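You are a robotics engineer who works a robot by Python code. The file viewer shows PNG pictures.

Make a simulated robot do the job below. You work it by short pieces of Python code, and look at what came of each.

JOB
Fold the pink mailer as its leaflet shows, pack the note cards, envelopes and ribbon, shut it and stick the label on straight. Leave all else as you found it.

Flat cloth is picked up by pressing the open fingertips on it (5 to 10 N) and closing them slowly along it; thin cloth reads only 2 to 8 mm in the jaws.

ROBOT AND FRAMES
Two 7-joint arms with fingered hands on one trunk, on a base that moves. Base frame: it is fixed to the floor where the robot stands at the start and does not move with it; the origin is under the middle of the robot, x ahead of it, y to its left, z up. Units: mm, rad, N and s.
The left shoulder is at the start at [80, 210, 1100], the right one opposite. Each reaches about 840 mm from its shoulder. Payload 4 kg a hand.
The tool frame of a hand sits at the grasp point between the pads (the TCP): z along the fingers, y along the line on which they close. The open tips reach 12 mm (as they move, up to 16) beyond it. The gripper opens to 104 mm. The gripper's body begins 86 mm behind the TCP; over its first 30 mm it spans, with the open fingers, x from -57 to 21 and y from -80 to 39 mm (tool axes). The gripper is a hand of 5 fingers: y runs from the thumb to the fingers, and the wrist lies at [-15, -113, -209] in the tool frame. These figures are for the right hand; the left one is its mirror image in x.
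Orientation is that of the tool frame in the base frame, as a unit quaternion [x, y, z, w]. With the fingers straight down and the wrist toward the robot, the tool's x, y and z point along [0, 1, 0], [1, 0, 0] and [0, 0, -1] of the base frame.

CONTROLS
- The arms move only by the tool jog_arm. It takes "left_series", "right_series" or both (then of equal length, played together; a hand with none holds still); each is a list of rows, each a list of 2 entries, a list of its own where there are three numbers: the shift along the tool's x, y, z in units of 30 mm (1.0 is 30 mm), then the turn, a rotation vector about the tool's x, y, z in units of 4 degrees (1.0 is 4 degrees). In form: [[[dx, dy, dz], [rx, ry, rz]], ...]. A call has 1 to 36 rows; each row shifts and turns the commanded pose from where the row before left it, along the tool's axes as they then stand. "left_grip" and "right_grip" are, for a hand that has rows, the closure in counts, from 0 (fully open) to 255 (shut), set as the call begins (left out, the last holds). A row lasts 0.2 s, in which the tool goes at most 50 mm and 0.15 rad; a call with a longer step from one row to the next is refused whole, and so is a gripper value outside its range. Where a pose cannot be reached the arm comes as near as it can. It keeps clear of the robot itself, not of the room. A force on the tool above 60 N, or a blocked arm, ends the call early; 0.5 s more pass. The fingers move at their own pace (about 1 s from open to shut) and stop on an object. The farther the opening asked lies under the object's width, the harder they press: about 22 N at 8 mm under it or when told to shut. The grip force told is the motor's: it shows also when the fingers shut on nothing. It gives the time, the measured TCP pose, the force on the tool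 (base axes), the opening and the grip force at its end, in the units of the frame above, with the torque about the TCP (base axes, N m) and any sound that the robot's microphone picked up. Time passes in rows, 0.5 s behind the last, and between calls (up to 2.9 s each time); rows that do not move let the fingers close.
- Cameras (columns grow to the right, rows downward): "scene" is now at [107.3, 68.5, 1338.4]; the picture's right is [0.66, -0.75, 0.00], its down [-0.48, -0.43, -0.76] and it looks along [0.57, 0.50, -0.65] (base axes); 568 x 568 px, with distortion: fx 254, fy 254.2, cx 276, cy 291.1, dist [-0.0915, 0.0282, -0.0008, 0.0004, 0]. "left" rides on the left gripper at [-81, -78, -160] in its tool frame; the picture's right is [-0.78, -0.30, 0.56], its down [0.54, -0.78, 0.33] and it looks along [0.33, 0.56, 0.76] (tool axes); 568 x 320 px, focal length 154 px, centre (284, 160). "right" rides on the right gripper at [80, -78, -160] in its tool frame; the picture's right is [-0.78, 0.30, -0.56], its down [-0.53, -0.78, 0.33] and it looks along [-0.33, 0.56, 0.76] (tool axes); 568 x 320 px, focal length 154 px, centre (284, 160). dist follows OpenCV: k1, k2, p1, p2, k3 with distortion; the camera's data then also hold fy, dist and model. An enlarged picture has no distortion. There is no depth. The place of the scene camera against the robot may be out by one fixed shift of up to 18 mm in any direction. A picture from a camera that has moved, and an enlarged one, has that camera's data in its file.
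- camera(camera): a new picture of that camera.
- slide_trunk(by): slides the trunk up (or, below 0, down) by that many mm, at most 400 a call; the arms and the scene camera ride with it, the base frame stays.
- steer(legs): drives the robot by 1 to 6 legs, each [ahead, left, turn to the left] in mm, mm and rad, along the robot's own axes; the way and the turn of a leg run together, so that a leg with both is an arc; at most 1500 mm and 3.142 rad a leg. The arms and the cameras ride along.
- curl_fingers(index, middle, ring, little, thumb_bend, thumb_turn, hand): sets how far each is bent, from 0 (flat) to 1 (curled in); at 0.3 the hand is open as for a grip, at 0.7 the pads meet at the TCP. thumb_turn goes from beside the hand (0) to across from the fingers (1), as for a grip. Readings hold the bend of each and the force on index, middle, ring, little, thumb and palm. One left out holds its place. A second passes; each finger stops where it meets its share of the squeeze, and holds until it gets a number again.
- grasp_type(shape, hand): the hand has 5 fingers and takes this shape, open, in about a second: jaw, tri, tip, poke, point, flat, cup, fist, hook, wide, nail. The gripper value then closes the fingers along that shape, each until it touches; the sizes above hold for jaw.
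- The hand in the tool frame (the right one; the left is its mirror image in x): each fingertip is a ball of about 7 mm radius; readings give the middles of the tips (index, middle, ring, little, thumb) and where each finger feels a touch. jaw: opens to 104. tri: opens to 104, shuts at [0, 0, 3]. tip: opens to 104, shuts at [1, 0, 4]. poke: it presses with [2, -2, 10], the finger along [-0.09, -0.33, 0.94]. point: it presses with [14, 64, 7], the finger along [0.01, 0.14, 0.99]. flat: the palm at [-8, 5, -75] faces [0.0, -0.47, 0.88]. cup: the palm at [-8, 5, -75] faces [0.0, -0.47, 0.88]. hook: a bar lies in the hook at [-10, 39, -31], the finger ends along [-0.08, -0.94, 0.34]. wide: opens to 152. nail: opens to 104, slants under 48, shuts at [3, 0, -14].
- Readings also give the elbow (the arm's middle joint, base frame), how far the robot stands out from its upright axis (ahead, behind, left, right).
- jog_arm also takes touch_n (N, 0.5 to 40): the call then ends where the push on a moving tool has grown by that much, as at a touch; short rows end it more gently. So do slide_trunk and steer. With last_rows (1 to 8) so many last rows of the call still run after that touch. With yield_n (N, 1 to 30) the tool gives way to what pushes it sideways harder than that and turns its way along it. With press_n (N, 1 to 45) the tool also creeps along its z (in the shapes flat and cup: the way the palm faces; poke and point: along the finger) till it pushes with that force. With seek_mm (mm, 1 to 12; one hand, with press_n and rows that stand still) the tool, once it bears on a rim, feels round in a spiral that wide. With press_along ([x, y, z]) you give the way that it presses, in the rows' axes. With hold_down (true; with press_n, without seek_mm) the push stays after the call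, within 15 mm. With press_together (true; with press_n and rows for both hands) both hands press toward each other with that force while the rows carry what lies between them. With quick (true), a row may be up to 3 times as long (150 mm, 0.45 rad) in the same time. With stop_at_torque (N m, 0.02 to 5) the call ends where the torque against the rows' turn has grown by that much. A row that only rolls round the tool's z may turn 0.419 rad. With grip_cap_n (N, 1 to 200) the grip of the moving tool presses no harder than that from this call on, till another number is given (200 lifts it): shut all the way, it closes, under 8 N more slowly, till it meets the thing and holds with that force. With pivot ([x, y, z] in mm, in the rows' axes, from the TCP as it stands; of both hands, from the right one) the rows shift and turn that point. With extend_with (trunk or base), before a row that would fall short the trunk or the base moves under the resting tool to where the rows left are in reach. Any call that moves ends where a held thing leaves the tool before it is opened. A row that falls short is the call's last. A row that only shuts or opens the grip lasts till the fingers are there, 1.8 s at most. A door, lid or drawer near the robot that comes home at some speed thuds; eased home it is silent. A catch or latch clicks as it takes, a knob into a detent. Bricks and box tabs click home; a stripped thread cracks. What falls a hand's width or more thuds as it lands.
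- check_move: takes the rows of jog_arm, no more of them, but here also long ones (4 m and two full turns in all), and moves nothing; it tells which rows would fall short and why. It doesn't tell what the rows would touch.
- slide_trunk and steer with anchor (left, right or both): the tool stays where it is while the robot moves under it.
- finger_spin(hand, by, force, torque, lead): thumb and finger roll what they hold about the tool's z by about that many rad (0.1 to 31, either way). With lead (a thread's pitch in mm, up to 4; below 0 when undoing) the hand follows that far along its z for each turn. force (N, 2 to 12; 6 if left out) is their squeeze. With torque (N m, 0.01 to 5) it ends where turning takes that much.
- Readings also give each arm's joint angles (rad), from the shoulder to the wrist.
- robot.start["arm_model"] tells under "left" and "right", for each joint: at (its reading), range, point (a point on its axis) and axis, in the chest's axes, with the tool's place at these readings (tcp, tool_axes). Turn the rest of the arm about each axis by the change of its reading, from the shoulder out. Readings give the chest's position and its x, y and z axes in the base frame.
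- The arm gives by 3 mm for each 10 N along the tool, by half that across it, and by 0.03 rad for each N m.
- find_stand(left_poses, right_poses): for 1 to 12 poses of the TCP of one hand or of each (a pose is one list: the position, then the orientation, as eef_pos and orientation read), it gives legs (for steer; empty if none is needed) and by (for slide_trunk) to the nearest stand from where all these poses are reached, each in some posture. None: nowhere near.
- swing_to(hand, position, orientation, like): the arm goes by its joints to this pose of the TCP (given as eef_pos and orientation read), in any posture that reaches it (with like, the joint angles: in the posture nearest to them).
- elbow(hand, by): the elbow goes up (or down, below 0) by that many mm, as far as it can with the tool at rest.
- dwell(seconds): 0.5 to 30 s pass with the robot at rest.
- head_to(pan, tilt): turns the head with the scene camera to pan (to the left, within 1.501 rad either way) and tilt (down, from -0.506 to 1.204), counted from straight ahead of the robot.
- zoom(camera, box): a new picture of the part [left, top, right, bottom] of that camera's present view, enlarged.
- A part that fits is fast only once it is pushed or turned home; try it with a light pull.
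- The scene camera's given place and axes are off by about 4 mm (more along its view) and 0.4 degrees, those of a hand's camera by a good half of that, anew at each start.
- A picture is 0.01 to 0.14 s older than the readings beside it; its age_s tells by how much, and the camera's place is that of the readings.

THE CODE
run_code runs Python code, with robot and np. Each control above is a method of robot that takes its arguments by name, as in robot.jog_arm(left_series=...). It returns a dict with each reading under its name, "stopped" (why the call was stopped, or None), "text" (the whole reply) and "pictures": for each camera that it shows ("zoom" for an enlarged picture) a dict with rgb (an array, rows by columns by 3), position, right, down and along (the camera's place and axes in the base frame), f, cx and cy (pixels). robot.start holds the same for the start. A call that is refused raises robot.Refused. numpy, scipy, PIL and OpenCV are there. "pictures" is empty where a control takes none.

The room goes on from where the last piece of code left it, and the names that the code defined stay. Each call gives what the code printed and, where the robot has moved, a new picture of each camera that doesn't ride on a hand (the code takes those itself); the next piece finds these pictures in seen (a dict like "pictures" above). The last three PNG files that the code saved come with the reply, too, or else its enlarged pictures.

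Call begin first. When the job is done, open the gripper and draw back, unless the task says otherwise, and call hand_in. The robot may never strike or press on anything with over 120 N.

Request:
begin()

```text
The code runs in /workdir/runs/start0.
t: 0.0
left_eef_pos: [358.9, 478.2, 944.1]
left_orientation: [0.707, 0.708, -0.002, 0.0]
left_contact_force: [-0.8, -0.6, -0.3]
left_ft_torque: [-0.01, -0.01, -0.01]
left_gripper_width: 103.9
left_finger_force: 0.1
left_shape: jaw
left_bend: [0.3, 0.3, 0.3, 0.3, 0.3, 0.97]
left_finger forces: [0.0, 0.1, 0.0, 0.0, 0.0, 0.1]
left_fingertips: [[-6.2, 58.2, 2.5], [10.6, 59.3, 3.4], [28.9, 60.1, 0.4], [43.0, 57.0, -18.8], [0.3, -59.8, 2.1]]
left_joint angles: [1.339, 0.857, -0.367, 1.845, 0.941, -2.012, -0.333]
left_elbow: [123.1, 420.2, 888.3]
right_eef_pos: [421.3, 77.7, 993.2]
right_orientation: [0.707, 0.708, -0.001, -0.001]
right_contact_force: [-0.7, -0.4, 0.1]
right_ft_torque: [0.01, 0.01, 0.0]
right_gripper_width: 103.8
right_finger_force: 0.2
right_shape: jaw
right_bend: [0.3, 0.3, 0.3, 0.3, 0.3, 0.97]
right_finger forces: [0.0, 0.0, 0.1, 0.1, 0.1, 0.0]
right_fingertips: [[6.2, 58.0, 3.1], [-11.7, 58.3, 3.8], [-28.0, 59.2, 0.0], [-43.6, 56.3, -19.0], [-0.2, -59.3, 1.6]]
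right_joint angles: [-1.134, 1.045, 0.333, 1.695, -0.885, -2.012, 0.215]
right_elbow: [178.8, 16.5, 932.1]
trunk travel left (down, up): [-475.0, 365.0]
robot x, y, heading: [0.2, 2.2, 0.0]
stands out: [497.0, 270.0, 541.0, 296.0]
chest position: [2.3, 2.6, 1099.9]
chest axes: [[1.0, 0.0, -0.0018], [0.0, 1.0, -0.002], [0.0018, 0.002, 1.0]]
head pan, tilt: [0.721, 0.7]
at 0 s; pictures: scene
```

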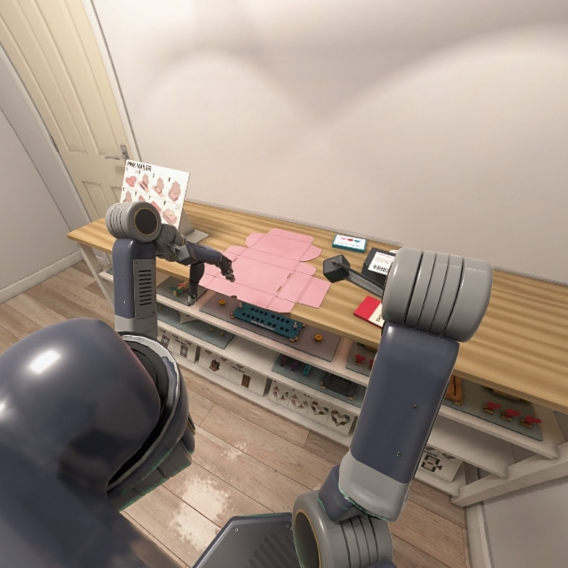

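```python
from PIL import Image
print(robot.start.keys())
print(robot.start['arm_model'])
print({k:v for k,v in robot.start['pictures']['scene'].items() if k!='rgb'})
r=robot.zoom(camera='scene', box=[110,150,200,240])
print(r['text'])
r=robot.zoom(camera='scene', box=[180,190,420,350])
```

```text
dict_keys(['stopped', 'text', 't', 'left_eef_pos', 'left_orientation', 'left_contact_force', 'left_ft_torque', 'left_gripper_width', 'left_finger_force', 'left_shape', 'left_bend', 'left_finger forces', 'left_fingertips', 'left_joint angles', 'left_elbow', 'right_eef_pos', 'right_orientation', 'right_contact_force', 'right_ft_torque', 'right_gripper_width', 'right_finger_force', 'right_shape', 'right_bend', 'right_finger forces', 'right_fingertips', 'right_joint angles', 'right_elbow', 'trunk travel left (down, up)', 'robot x, y, heading', 'stands out', 'chest position', 'chest axes', 'head pan, tilt', 'pictures', 'arm_model'])
{'left': {'at': [1.33849, 0.85626, -0.36669, 1.84534, 0.94091, -2.01289, -0.33249], 'range': [[-1.8675, 1.8675], [-1.15192, 2.16421], [-2.56563, 2.56563], [0.03491, 2.56563], [-2.86234, 2.86234], [-2.00713, 2.00713], [-3.00197, 3.00197]], 'point': [[77.9, 207.7, 70.7], [78.0, 207.8, 0.7], [93.8, 274.1, -58.2], [120.8, 418.5, -209.5], [155.4, 429.6, -118.4], [241.6, 489.3, 56.5], [283.9, 489.5, 0.7]], 'axis': [[-0.0018, -0.002, 1.0], [0.9731, -0.2303, 0.0013], [-0.1751, -0.7364, 0.6535], [0.8548, -0.4431, -0.2702], [-0.4227, -0.2925, -0.8578], [0.2603, -0.9458, 0.1942], [-0.6037, -0.0025, 0.7972]], 'slides': [False, False, False, False, False, False, False], 'tcp': [355.6, 474.9, -152.5], 'tool_axes': [[0.0, 1.0, 0.003], [1.0, 0.0, 0.0024], [0.0024, 0.003, -1.0]]}, 'right': {'at': [-1.13481, 1.04563, 0.33301, 1.69454, -0.88506, -2.01254, 0.21537], 'range':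 [[-1.8675, 1.8675], [-1.15192, 2.16421], [-2.56563, 2.56563], [0.03491, 2.56563], [-2.86234, 2.86234], [-2.00713, 2.00713], [-3.00197, 3.00197]], 'point': [[77.9, -212.3, 69.8], [78.0, -212.2, -0.2], [111.0, -141.5, -45.1], [178.0, 17.6, -166.3], [212.3, 19.6, -74.5], [303.3, 58.5, 103.9], [345.6, 58.7, 48.1]], 'axis': [[0.0018, 0.002, -1.0], [0.9065, -0.4222, 0.0008], [0.3662, 0.7854, -0.4991], [0.788, -0.547, -0.2825], [0.4459, 0.1907, 0.8745], [0.1705, -0.9772, 0.1262], [0.6037, 0.0024, -0.7972]], 'slides': [False, False, False, False, False, False, False], 'tcp': [417.3, 74.2, -105.0], 'tool_axes': [[-0.0001, 1.0, 0.0029], [1.0, 0.0001, 0.0024], [0.0024, 0.0029, -1.0]]}}
{'position': array([ 107.3,   68.5, 1338.4]), 'right': array([ 6.601e-01, -7.512e-01,  3.000e-04]), 'down': array([-0.4848, -0.4264, -0.7636]), 'along': array([ 0.5738,  0.5039, -0.6456]), 'f': 254.0, 'cx': 276.0, 'cy': 291.1, 'fy': 254.2, 'dist': array([-0.0915,  0.0282, -0.0008,  0.0004,  0.    ]), 'model': 'radial', 'age_s': 0.128}
5.74 times; it has an f, cx and cy of its own
at 0 s; pictures: 002_zoom.png, 003_zoom.png
```

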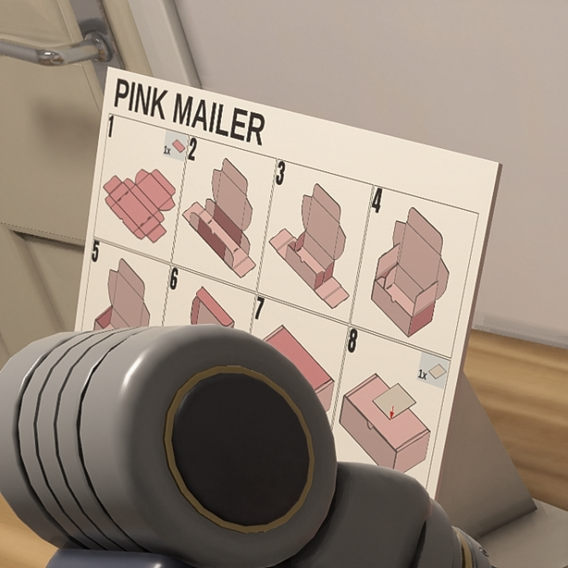

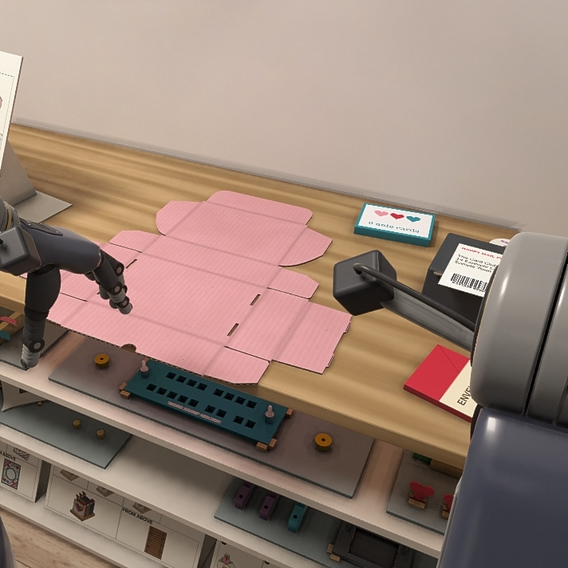

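```python
import cv2
from scipy.spatial.transform import Rotation as Rot
from PIL import Image, ImageDraw
np.set_printoptions(precision=2, suppress=True, linewidth=150)
S={}  # latest state
def upd(r):
    for k,v in r.items():
        if k not in('pictures','text'): S[k]=v
    return r
upd(robot.start)
def ray(p,u,v):
    x=(u-p['cx'])/p['f']; y=(v-p['cy'])/p.get('fy',p['f'])
    if 'dist' in p and p['dist'] is not None and np.any(p['dist']):
        K=np.array([[p['f'],0,p['cx']],[0,p.get('fy',p['f']),p['cy']],[0,0,1]])
        q=cv2.undistortPointsIter(np.array([[[u,v]]],float),K,np.array(p['dist'],float),None,None,(3,100,1e-9))
        x,y=q[0,0]
    d=np.array(p['right'])*x+np.array(p['down'])*y+np.array(p['along'])
    return np.array(p['position'],float),d/np.linalg.norm(d)
def onz(p,u,v,z):
    o,d=ray(p,u,v); return o+d*(z-o[2])/d[2]
def onplane(p,u,v,ax,val):
    o,d=ray(p,u,v); return o+d*(val-o[ax])/d[ax]
def proj(p,X):
    X=np.atleast_2d(np.array(X,float))-np.array(p['position'])
    c=np.stack([X@np.array(p['right']),X@np.array(p['down']),X@np.array(p['along'])],1)
    x=c[:,0]/c[:,2]; y=c[:,1]/c[:,2]
    if 'dist' in p and p['dist'] is not None:
        k1,k2,p1,p2,k3=p['dist']; r2=x*x+y*y; rad=1+k1*r2+k2*r2**2+k3*r2**3
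        x,y=x*rad+2*p1*x*y+p2*(r2+2*x*x), y*rad+p1*(r2+2*y*y)+2*p2*x*y
    return np.stack([p['cx']+p['f']*x,p['cy']+p.get('fy',p['f'])*y],1)
def tri(obs):
    A=np.zeros((3,3));b=np.zeros(3);rs=[]
    for p,u,v in obs:
        o,d=ray(p,u,v);M=np.eye(3)-np.outer(d,d);A+=M;b+=M@o;rs.append((o,M))
    X=np.linalg.solve(A,b)
    return X,[round(float(np.linalg.norm(M@(X-o))),1) for o,M in rs]
def cam(c):
    r=robot.camera(camera=c); return r['pictures'][c]
def zoom(c,box):
    r=robot.zoom(camera=c,box=[int(b) for b in box]); return r['pictures']['zoom']
_n=[0]
def save(img,scale=1,name=None):
    if isinstance(img,dict): img=img['rgb']
    im=Image.fromarray(np.array(img,np.uint8))
    if scale!=1: im=im.resize((int(im.width*scale),int(im.height*scale)),Image.LANCZOS)
    _n[0]+=1
    fn=name or f'im{_n[0]:04d}.png'; im.save(fn); return fn
pl=cam('left'); pr=cam('right')
save(pl,2); save(pr,2)
p0=robot.start['pictures']['scene']
for z in (750,800,850):
    print(z,[onz(p0,*q,z) for q in [(68,236),(300,322),(560,402),(270,275)]])
```

```text
750 [array([ 247.29, 1633.73,  750.  ]), array([567.14, 371.86, 750.  ]), array([ 774.73, -284.76,  750.  ]), array([687.51, 609.05, 750.  ])]
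800 [array([ 235.39, 1500.72,  800.  ]), array([528.06, 346.08, 800.  ]), array([ 718.02, -254.74,  800.  ]), array([638.2 , 563.12, 800.  ])]
850 [array([ 223.5 , 1367.72,  850.  ]), array([488.99, 320.3 , 850.  ]), array([ 661.3 , -224.72,  850.  ]), array([588.9 , 517.19, 850.  ])]
at 0 s; pictures: im0001.png, im0002.png
```

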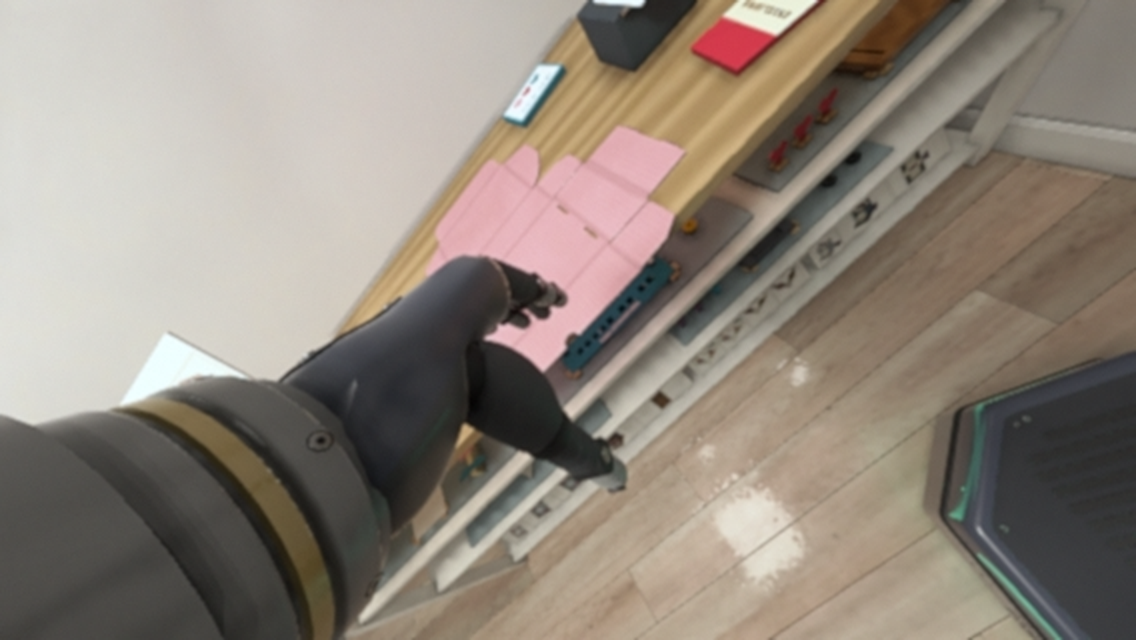

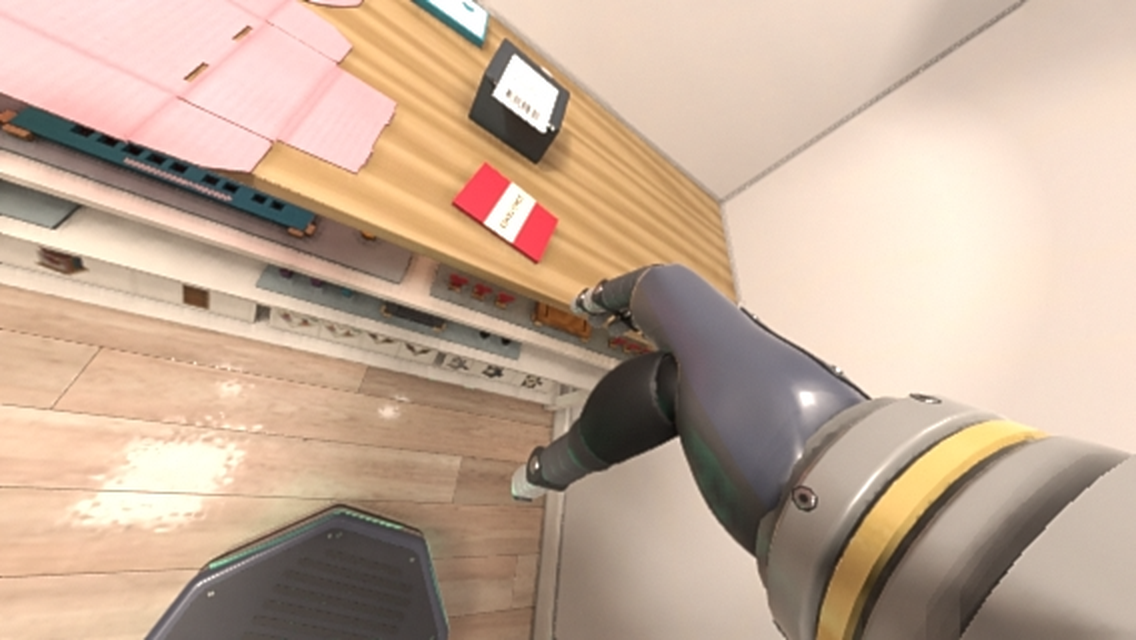

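```python
pz=zoom('scene',[180,190,420,350])
# features: scene zoom / right (2x) / left (2x)
F={'slotA':[(255,299),(242,32),(562,209)],'slotB':[(233,329),(197,72),(592,231)],
'sideFrontCorner':[(322,373),(357,173),(684,149)],'sideBackCorner':[(353,314),(396,104),(620,126)],
'envFL':[(404,388),(452,203),(736,73)]}
for k,(a,b,c) in F.items():
    print(k,tri([(pz,*a),(pr,b[0]/2,b[1]/2),(pl,c[0]/2,c[1]/2)]))
for z in (740,760,780):
    E=[onz(p0,*q,z) for q in [(68,236),(300,321),(560,402)]]
    print(z,E, np.arctan2(*(E[2]-E[1])[:2]))
```

```text
slotA (array([634.65, 466.08, 839.64]), [9.4, 8.0, 1.6])
slotB (array([562.39, 444.55, 841.33]), [9.6, 8.2, 1.7])
sideFrontCorner (array([574.05, 312.14, 839.13]), [7.2, 8.3, 2.4])
sideBackCorner (array([693.17, 343.94, 839.75]), [8.6, 7.4, 1.9])
envFL (array([617.18, 225.66, 839.56]), [5.4, 6.9, 2.2])
740 [array([ 249.67, 1660.33,  740.  ]), array([578.43, 379.66, 740.  ]), array([ 786.08, -290.76,  740.  ])] 2.841229297199595
760 [array([ 244.91, 1607.13,  760.  ]), array([562.68, 369.26, 760.  ]), array([ 763.39, -278.75,  760.  ])] 2.841229297199595
780 [array([ 240.15, 1553.93,  780.  ]), array([546.93, 358.86, 780.  ]), array([ 740.7 , -266.75,  780.  ])] 2.841229297199595
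at 0 s; pictures: 006_zoom.png
```

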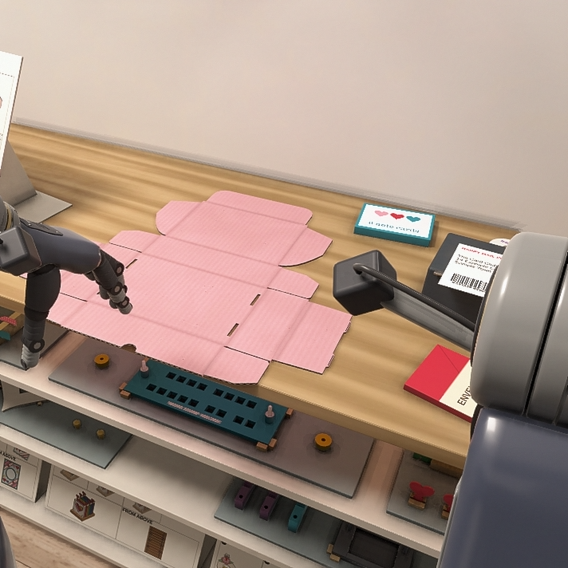

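```python
def pose(h):
    return np.array(S[h+'_eef_pos'],float), Rot.from_quat(S[h+'_orientation'])
def rows_between(p0,R0,p1,R1,step=25.,astep=0.10,n=None):
    d=np.linalg.norm(p1-p0); rv=(R0.inv()*R1).as_rotvec(); a=np.linalg.norm(rv)
    if n is None: n=max(1,int(np.ceil(d/step)),int(np.ceil(a/astep)))
    out=[]
    for i in range(n):
        Ri=R0*Rot.from_rotvec(rv*i/n)
        out.append([list(map(float,Ri.inv().apply((p1-p0)/n)/30.)), list(map(float,np.degrees(rv/n)/4.))])
    return out
def rows_path(p0,R0,wps,step=25.,astep=0.10):
    out=[]
    for p,R in wps:
        out+=rows_between(p0,R0,np.array(p,float),R,step,astep); p0,R0=np.array(p,float),R
    return out
ZR=[[0,0,0],[0,0,0]]
def brief(r,hs=('left','right')):
    s=f"t={r.get('t')} stopped={r.get('stopped')}"
    for h in hs:
        if h+'_eef_pos' in r:
            s+=f"\n {h}: p={np.array(r[h+'_eef_pos'])} F={np.array(r[h+'_contact_force'])} w={r[h+'_gripper_width']} ff={r[h+'_finger_force']}"
    print(s)
r=upd(robot.slide_trunk(by=150)); print(r['text'])
```

```text
t: 2.4
left_eef_pos: [358.7, 479.4, 1092.9]
left_orientation: [0.707, 0.708, -0.002, -0.001]
left_contact_force: [0.6, 0.6, 0.7]
left_ft_torque: [0.01, 0.04, 0.01]
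left_gripper_width: 103.9
left_finger_force: 0.1
left_shape: jaw
left_bend: [0.3, 0.3, 0.3, 0.3, 0.3, 0.97]
left_finger forces: [0.0, 0.0, 0.0, 0.1, 0.1, 0.0]
left_fingertips: [[-6.2, 58.2, 2.5], [10.6, 59.3, 3.4], [28.9, 60.1, 0.4], [43.0, 57.0, -18.8], [0.3, -59.8, 2.1]]
left_joint angles: [1.337, 0.86, -0.365, 1.845, 0.942, -2.018, -0.33]
left_elbow: [124.6, 419.5, 1037.0]
right_eef_pos: [419.9, 78.0, 1142.8]
right_orientation: [0.707, 0.708, -0.002, -0.001]
right_contact_force: [-0.2, 0.8, 0.1]
right_ft_torque: [0.01, 0.01, -0.01]
right_gripper_width: 103.8
right_finger_force: 0.0
right_shape: jaw
right_bend: [0.3, 0.3, 0.3, 0.3, 0.3, 0.97]
right_finger forces: [0.0, 0.0, 0.0, 0.0, 0.0, 0.0]
right_fingertips: [[6.2, 58.0, 3.1], [-11.7, 58.3, 3.8], [-28.0, 59.2, 0.0], [-43.6, 56.3, -19.0], [-0.2, -59.3, 1.6]]
right_joint angles: [-1.134, 1.051, 0.33, 1.693, -0.887, -2.018, 0.213]
right_elbow: [179.4, 20.3, 1082.7]
trunk travel left (down, up): [-625.0, 215.0]
robot x, y, heading: [0.2, 2.2, 0.0]
stands out: [497.0, 270.0, 542.0, 295.0]
chest position: [2.5, 1.6, 1248.7]
chest axes: [[1.0, 0.0, -0.0019], [0.0, 1.0, -0.0022], [0.0019, 0.0022, 1.0]]
head pan, tilt: [0.721, 0.7]
at 2 s; pictures: scene
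```

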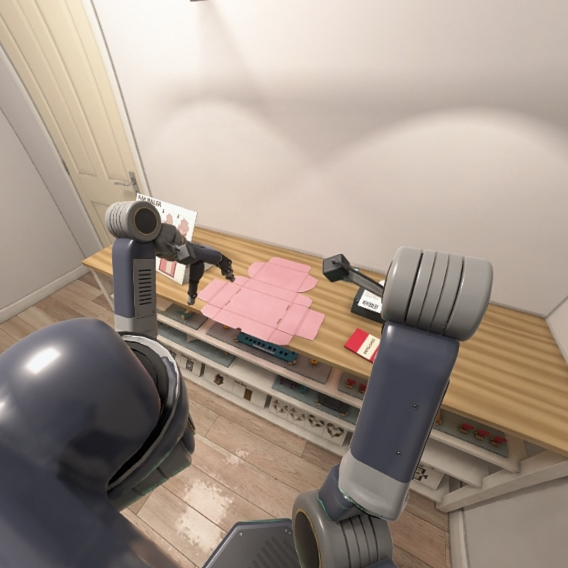

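```python
def jog(L=None,R=None,**kw):
    a=dict(kw)
    if L is not None and R is not None:
        n=max(len(L),len(R)); L=L+[ZR]*(n-len(L)); R=R+[ZR]*(n-len(R))
    if L is not None: a['left_series']=L
    if R is not None: a['right_series']=R
    return upd(robot.jog_arm(**a))
pL,RL=pose('left'); pR,RR=pose('right')
L=rows_between(pL,RL,np.array([150,620,1000.]),Rot.from_euler('z',0.6)*RL,n=20)
R=rows_between(pR,RR,np.array([330,-330,1000.]),RR,n=20)
print(robot.check_move(left_series=L,right_series=R)['text'])
```

```text
every row is in reach
left fingertips at the last pose, as now bent (base frame): [[201.0, 647.0, 998.0], [192.0, 661.0, 997.0], [183.0, 676.0, 1001.0], [172.0, 687.0, 1020.0], [101.0, 585.0, 999.0]]
right fingertips at the last pose, as now bent (base frame): [[388.0, -325.0, 997.0], [389.0, -342.0, 996.0], [389.0, -359.0, 1000.0], [387.0, -374.0, 1019.0], [271.0, -331.0, 998.0]]
at 2 s; pictures: scene
```

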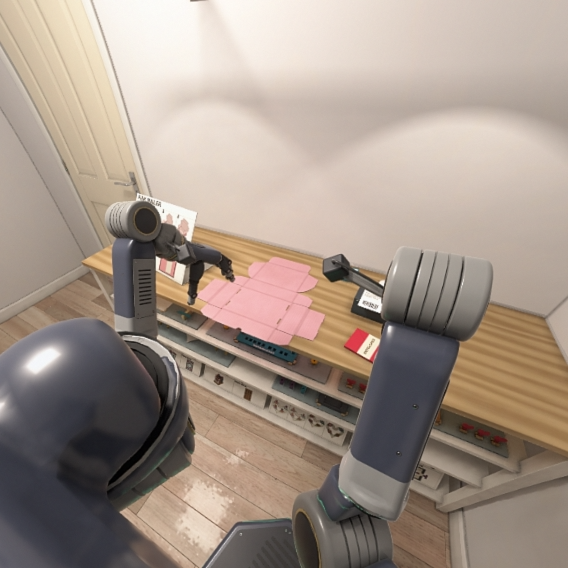

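```python
print('wall',onz(pr,540/2,520/2,0),onz(pr,548/2,420/2,0))
p1=seen['scene']
print('leaflet top', tri([(p0,126,159),(p1,136,193)]), tri([(p0,189,174),(p1,197,210)]))
print('leaflet bottom', onz(p1,183,283,840))
r=jog(L,R); brief(r)
print(S['left_joint angles'],S['right_joint angles'],S['stands out'])
```

```text
wall [ 366.54 -529.79    0.  ] [ 701.64 -426.19    0.  ]
leaflet top (array([ 552.91, 1325.78, 1099.35]), [1.8, 1.8]) (array([ 657.43,  999.82, 1065.63]), [2.2, 2.2])
leaflet bottom [466.16 897.   840.  ]
t=7.5 stopped=None
 left: p=[ 150.4  618.  1001.1] F=[ 0.8 -0.4 -1. ] w=103.9 ff=0.1
 right: p=[ 330.4 -331.9  997.6] F=[-0.7  1.   0. ] w=103.8 ff=0.0
[1.682, 0.604, -0.021, 1.724, 0.609, -1.913, -0.73] [-0.41, 1.365, 1.717, 2.342, -0.705, -1.824, -1.848] [412.0, 270.0, 696.0, 393.0]
at 8 s; pictures: scene
```

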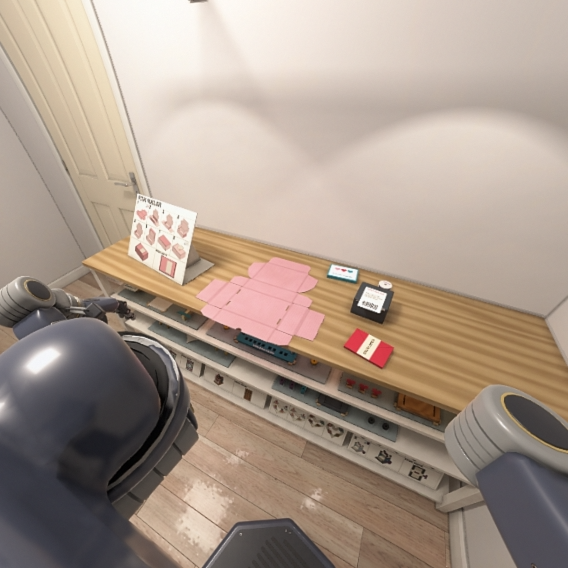

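```python
r=upd(robot.steer(legs=[[0,390,0],[15,0,0.30]])); brief(r); print(S['robot x, y, heading'])
r=upd(robot.slide_trunk(by=-100))
r=upd(robot.head_to(pan=0.55,tilt=0.5))
p=cam('scene'); save(p,1.5)
```

```text
t=11.2 stopped=None
 left: p=[ -26.3 1022.7 1001.2] F=[-0.1  0.  -0.9] w=103.9 ff=0.1
 right: p=[428.3 169.2 997.6] F=[ 0.3  0.2 -0.3] w=103.8 ff=0.1
[15.5, 388.2, 0.301]
at 14 s; pictures: scene, im0003.png
```

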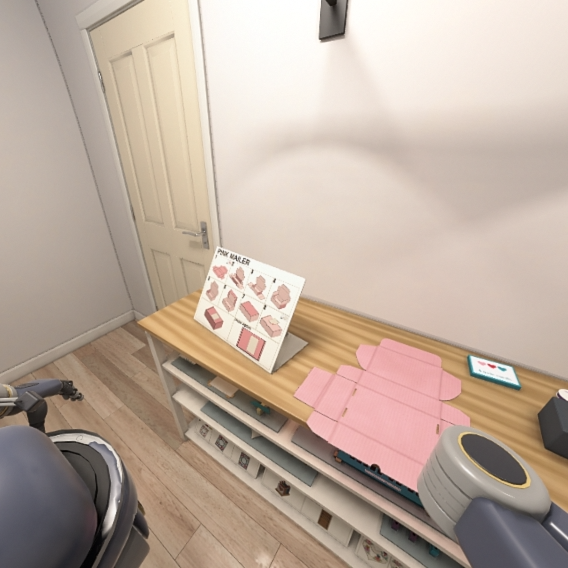

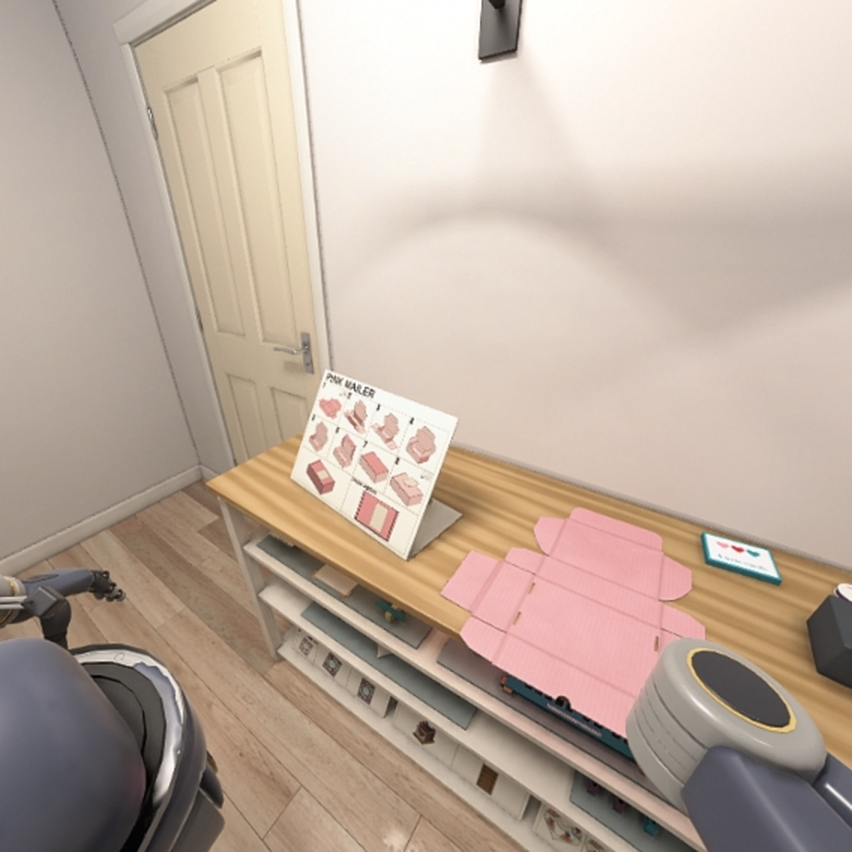

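```python
TH=0.30
nW=np.array([np.cos(TH),np.sin(TH),0]); tW=np.array([-np.sin(TH),np.cos(TH),0])
for q in [(135,312),(0,375),(186,437)]:
    X=onz(p,*q,0); print(X@nW,X@tW)
z1=zoom('scene',[190,240,315,375]); save(z1,1.8)
```

```text
1299.3927462680654 2770.9010250793017
223.238368849663 2853.7504378589374
684.6181596119326 1297.7856911156157
at 14 s; pictures: im0004.png
```

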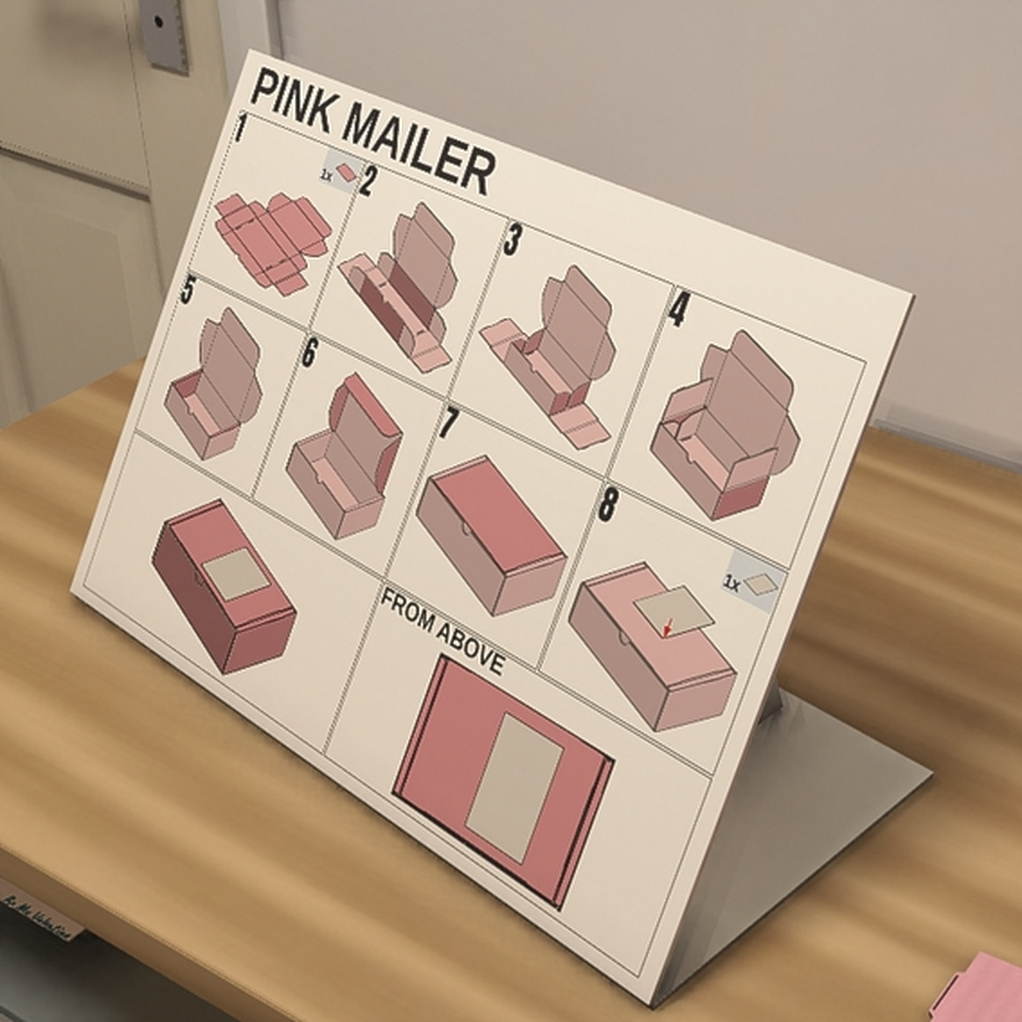

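```python
r=upd(robot.steer(legs=[[0,560,0]])); brief(r); print(S['robot x, y, heading'])
r=upd(robot.head_to(pan=0.0,tilt=0.65))
p=cam('scene')
```

```text
t=17.8 stopped=None
 left: p=[-183.9 1545.8  900.7] F=[ 0.3 -0.2  0.9] w=103.9 ff=0.0
 right: p=[265.2 690.3 898.8] F=[ 0.3 -0.2 -0.3] w=103.8 ff=0.0
[-144.6, 910.8, 0.292]
at 19 s; pictures: scene
```

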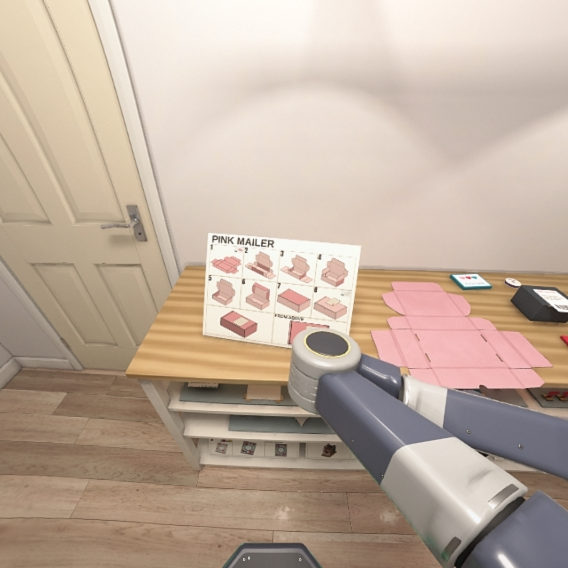

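```python
z1=zoom('scene',[200,240,290,330]); z2=zoom('scene',[270,240,360,330])
save(z1,1.8); save(z2,1.8)
```

```text
at 19 s; pictures: im0005.png, im0006.png
```

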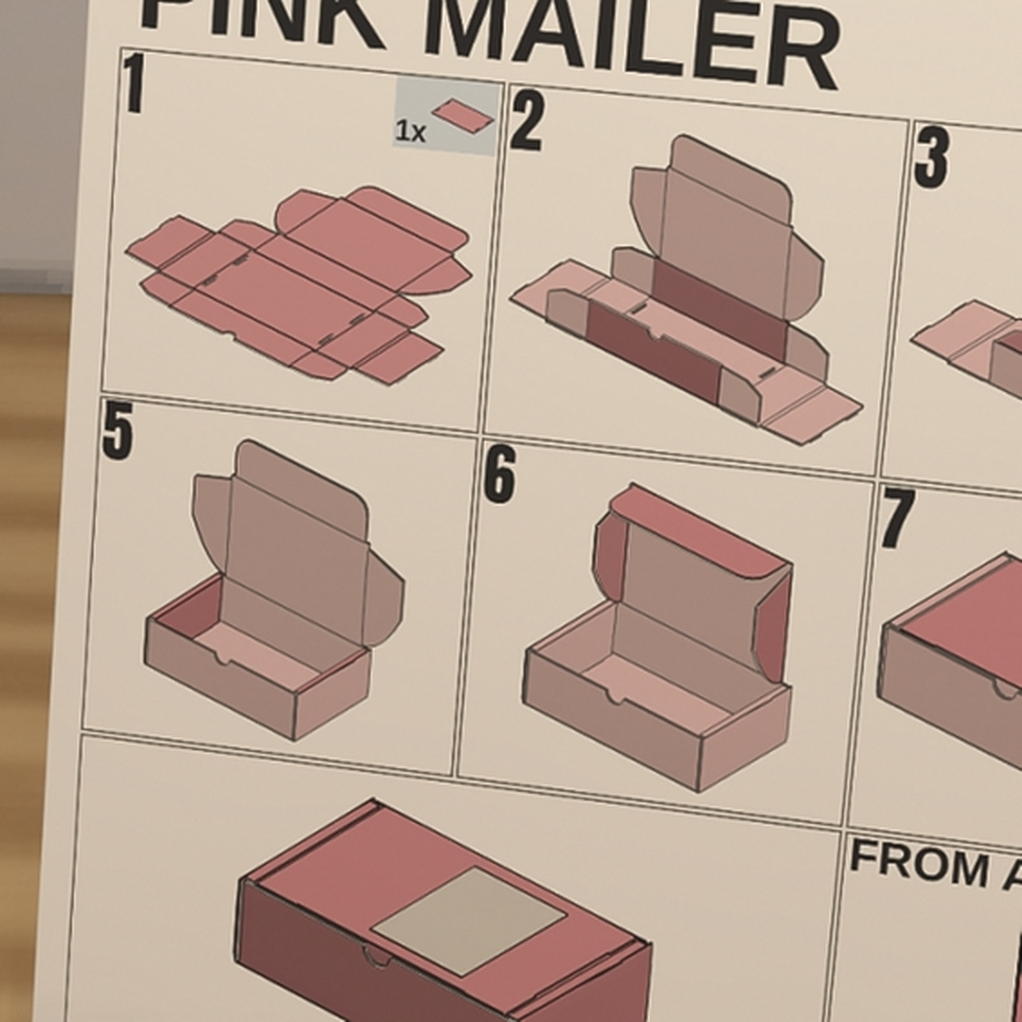

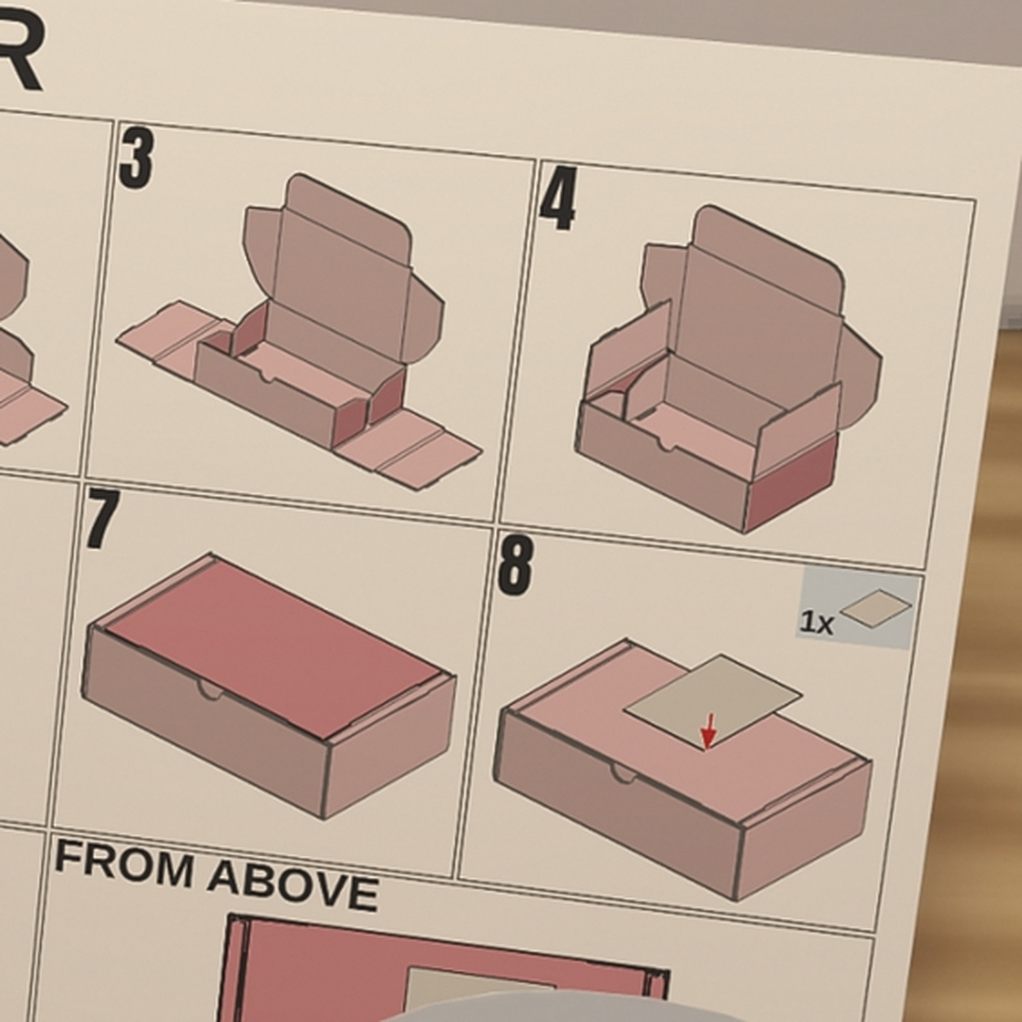

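```python
from scipy.optimize import least_squares
AM=robot.start['arm_model']
def chest():
    return np.array(S['chest position'],float), np.array(S['chest axes'],float).T   # columns = axes
def fk_c(h,q,pts=False):
    m=AM[h]; Rm=np.eye(3); t=np.zeros(3); P=[]
    for i in range(7):
        a=np.array(m['axis'][i]);a=a/np.linalg.norm(a); c=np.array(m['point'][i])
        P.append(Rm@c+t)
        Ri=cv2.Rodrigues(a*(q[i]-m['at'][i]))[0]
        t=t+Rm@(c-Ri@c); Rm=Rm@Ri
    T=np.array(m['tool_axes']).T
    p=Rm@np.array(m['tcp'])+t
    if pts: return p,Rm@T,np.array(P)
    return p,Rm@T
def fk(h,q,ch=None):
    cp,cR=ch or chest(); p,Rm,P=fk_c(h,q,True)
    return cp+cR@p, cR@Rm, cp+P@cR.T
for h in('left','right'):
    p_,R_,P=fk(h,S[h+'_joint angles']); print(h,p_,S[h+'_eef_pos'],Rot.from_matrix(R_).as_quat(),S[h+'_orientation']); print(P,S[h+'_elbow'])
print(S['chest position'],S['chest axes'])
```

```text
left [-184.23 1543.67  902.27] [-183.7, 1545.3, 901.2] [ 0.33  0.94 -0.    0.  ] [0.332, 0.943, -0.002, 0.003]
[[-131.36 1133.79 1220.45]
 [-131.35 1133.81 1150.45]
 [-151.37 1180.59 1076.13]
 [-192.   1274.4   891.68]
 [-212.61 1326.87  971.94]
 [-267.87 1465.07 1111.34]
 [-241.29 1497.84 1055.47]] [-194.1, 1277.1, 892.7]
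right [264.31 688.48 897.89] [265.2, 690.7, 899.3] [ 0.59  0.8   0.   -0.  ] [0.595, 0.804, -0.001, 0.001]
[[  -9.1   731.97 1220.02]
 [  -9.13  732.01 1150.02]
 [  57.95  789.13 1131.54]
 [ 202.01  937.86 1091.32]
 [ 175.55  843.86 1099.8 ]
 [ 160.32  640.55 1107.1 ]
 [ 200.6   652.94 1051.18]] [201.2, 939.4, 1092.0]
[-145.5, 912.3, 1150.1] [[0.9567, 0.2911, -0.0015], [-0.2911, 0.9567, -0.0011], [0.0011, 0.0015, 1.0]]
at 19 s; pictures: none, as the robot has not moved
```

```python
RW=Rot.from_euler('z',TH)
def w2b(p): return RW.apply(np.array(p,float))
def b2w(p): return RW.inv().apply(np.array(p,float))
RDOWN=Rot.from_matrix(np.array([[0,1,0],[1,0,0],[0,0,-1]],float).T)
def ori(yaw=0,pitch=0,roll=0):
    """W-frame tool orientation. pitch>0: fingers swing ahead; roll>0: fingers swing to the left; yaw>0: turn left (deg)"""
    return Rot.from_euler('z',yaw,degrees=True)*Rot.from_euler('x',roll,degrees=True)*Rot.from_euler('y',-pitch,degrees=True)*RDOWN
def wpose(h):
    p,R=pose(h); return b2w(p),RW.inv()*R
QN={'left':np.array([0.3,0.5,0.0,1.5,0.3,-1.0,0.0]),'right':np.array([-0.3,0.5,0.0,1.5,-0.3,-1.0,0.0])}
def ik(h,pw,Rw,q0=None,ch=None,wq=2.0,qn=None):
    ch=ch or chest(); cp,cR=ch
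    pt=cR.T@(w2b(pw)-cp); Rt=cR.T@(RW*Rw).as_matrix()
    rg=np.array(AM[h]['range']); 
    if q0 is None: q0=np.array(S[h+'_joint angles'])
    if qn is None: qn=q0
    q0=np.clip(q0,rg[:,0]+0.031,rg[:,1]-0.031)
    def f(q):
        p,Rm=fk_c(h,q)
        return np.r_[p-pt,300*cv2.Rodrigues(Rt.T@Rm)[0].ravel(),wq*(q-qn)]
    s=least_squares(f,q0,bounds=(rg[:,0]+0.03,rg[:,1]-0.03),max_nfev=60)
    e=f(s.x); return s.x,np.linalg.norm(e[:3]),np.linalg.norm(e[3:6])/300
def ik_all(h,pw,Rw,ch=None,n=12,seed=0):
    rs=np.random.RandomState(seed); rg=np.array(AM[h]['range']); out=[]
    for i in range(n):
        q0=QN[h] if i==0 else rg[:,0]+(rg[:,1]-rg[:,0])*(0.15+0.7*rs.rand(7))
        q,ep,er=ik(h,pw,Rw,q0,ch,wq=1.0,qn=QN[h])
        if ep<2 and er<0.01 and not any(np.abs(q-o).max()<0.15 for o in out): out.append(q)
    return out
def showq(h,q,ch=None):
    p_,R_,P=fk(h,q,ch); print(h,q,'elbow',b2w(P[3]).round(),'wrist',b2w(P[5]).round())
def rob():
    x,y,th=S['robot x, y, heading']; return b2w([x,y,0])[:2],th-TH
print(rob(),wpose('left')[0],wpose('right')[0])
rp=rob()[0]
for h,s in(('left',1),('right',-1)):
    for q in ik_all(h,[rp[0]+330,rp[1]+s*400,1030],ori(-s*20,35)): showq(h,q)
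```

```text
(array([131.05, 912.95]), -0.008000000000000007) [ 281.17 1530.57  901.2 ] [457.47 581.48 899.3 ]
left [ 1.24  0.51  0.16  2.02  1.46 -1.98 -0.65] elbow [ 255. 1244.  879.] wrist [ 266. 1400. 1136.]
left [ 1.84  0.58 -0.55  2.02 -1.48  1.66  2.5 ] elbow [ 161. 1264.  890.] wrist [ 266. 1400. 1136.]
left [-0.89 -0.9   2.    2.03  1.94 -1.25 -0.74] elbow [  51. 1290.  958.] wrist [ 266. 1400. 1136.]
right [ 1.22  0.51  0.17  2.03  1.45 -1.98 -0.65] elbow [256. 581. 879.] wrist [ 266.  426. 1136.]
right [ 1.39  0.51 -0.04  2.03 -1.63  1.89  2.5 ] elbow [229. 575. 878.] wrist [ 266.  426. 1136.]
right [-0.95 -0.84  2.08  2.03  1.88 -1.31 -0.71] elbow [ 66. 538. 941.] wrist [ 266.  426. 1136.]
at 19 s; pictures: none, as the robot has not moved
```

```python
QN={'left':np.array([0.4,0.5,0.0,1.4,0.,-0.8,0.0]),'right':np.array([0.4,0.5,0.0,1.4,0.,-0.8,0.0])}
r=upd(robot.slide_trunk(by=200)); 
print(S['chest position'])
for h,s in(('left',1),('right',-1)):
    for q in ik_all(h,[rp[0]+370,rp[1]+s*380,1100],ori(-s*20,30)): showq(h,q)
for q in ik_all('right',[rp[0]+450,rp[1]-100,900],ori(20,0)): showq('right',q)
```

```text
[-145.0, 912.6, 1349.5]
left [ 0.86  0.18  0.36  1.95  1.16 -1.79 -1.06] elbow [ 238. 1143. 1051.] wrist [ 316. 1376. 1224.]
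left [-0.87 -1.12  1.34  1.95 -1.12  0.69  2.05] elbow [  21. 1319. 1224.] wrist [ 316. 1377. 1224.]
left [ 1.06  0.17  0.14  1.95 -1.95  1.76  2.09] elbow [ 228. 1147. 1051.] wrist [ 316. 1377. 1224.]
left [-0.83 -0.58  1.69  1.95  1.56 -1.22 -0.95] elbow [  86. 1229. 1098.] wrist [ 316. 1376. 1224.]
right [ 0.85  0.18  0.35  1.96  1.16 -1.79 -1.06] elbow [ 236.  681. 1051.] wrist [ 316.  449. 1224.]
right [-0.89 -1.12  1.34  1.96 -1.13  0.69  2.06] elbow [  20.  505. 1223.] wrist [ 316.  449. 1224.]
right [ 1.05  0.17  0.13  1.96 -1.96  1.75  2.09] elbow [ 226.  677. 1050.] wrist [ 316.  449. 1224.]
right [-0.84 -0.58  1.69  1.96  1.56 -1.21 -0.94] elbow [  85.  594. 1097.] wrist [ 316.  449. 1224.]
right [ 0.09  0.01 -0.31  1.7   0.1  -1.07 -0.16] elbow [ 192.  698. 1049.] wrist [ 480.  760. 1109.]
right [-0.83  1.5   2.52  1.7   2.83  0.8   0.99] elbow [ 403.  931. 1344.] wrist [ 480.  760. 1109.]
right [ 0.28  0.01 -0.5   1.7   0.1  -1.07 -0.15] elbow [ 192.  697. 1049.] wrist [ 480.  760. 1109.]
right [-0.76  0.01  0.55  1.7   0.09 -1.07 -0.16] elbow [ 191.  701. 1049.] wrist [ 480.  760. 1109.]
right [ 0.77  1.11 -2.14  1.69 -2.83  0.79 -1.9 ] elbow [ 391.  498. 1227.] wrist [ 480.  760. 1109.]
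at 22 s; pictures: scene
```

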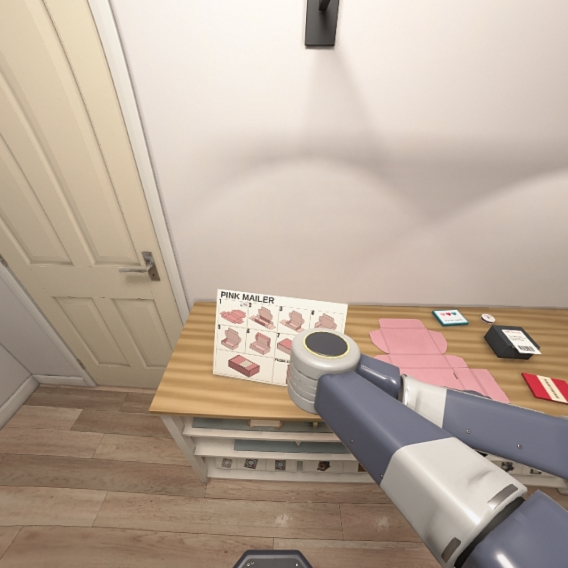

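```python
def swing(h,pw,Rw,like=None):
    a=dict(hand=h,position=list(map(float,w2b(pw))),orientation=list(map(float,(RW*Rw).as_quat())))
    if like is not None: a['like']=list(map(float,like))
    return upd(robot.swing_to(**a))
for h,s in(('right',-1),('left',1)):
    P_=[rp[0]+330,rp[1]+s*330,1020]; R_=ori(0,20)
    q=ik_all(h,P_,R_,n=1)[0]; showq(h,q)
    r=swing(h,P_,R_,q); brief(r,[h]); print(S[h+'_joint angles'])
p=cam('scene')
z1=zoom('scene',[215,310,345,395]); save(z1,1.8)
z2=zoom('scene',[270,335,345,395]); save(z2,1.8)
```

```text
right [ 0.52 -0.42  0.39  2.22  0.92 -1.16 -0.91] elbow [  91.  779. 1083.] wrist [ 283.  568. 1178.]
t=26.4 stopped=None
 right: p=[ 267.7  694.1 1018.9] F=[ 0.2 -0.5 -0.2] w=103.7 ff=0.1
[0.478, -0.428, 0.428, 2.217, 0.929, -1.145, -0.909]
left [ 0.53 -0.42  0.4   2.22  0.92 -1.16 -0.92] elbow [  92. 1046. 1085.] wrist [ 283. 1258. 1178.]
t=29.9 stopped=None
 left: p=[  72.  1324.  1020.7] F=[ 0.5  0.8 -0.8] w=103.9 ff=0.0
[0.532, -0.431, 0.398, 2.222, 0.927, -1.155, -0.923]
at 30 s; pictures: scene, im0007.png, im0008.png
```

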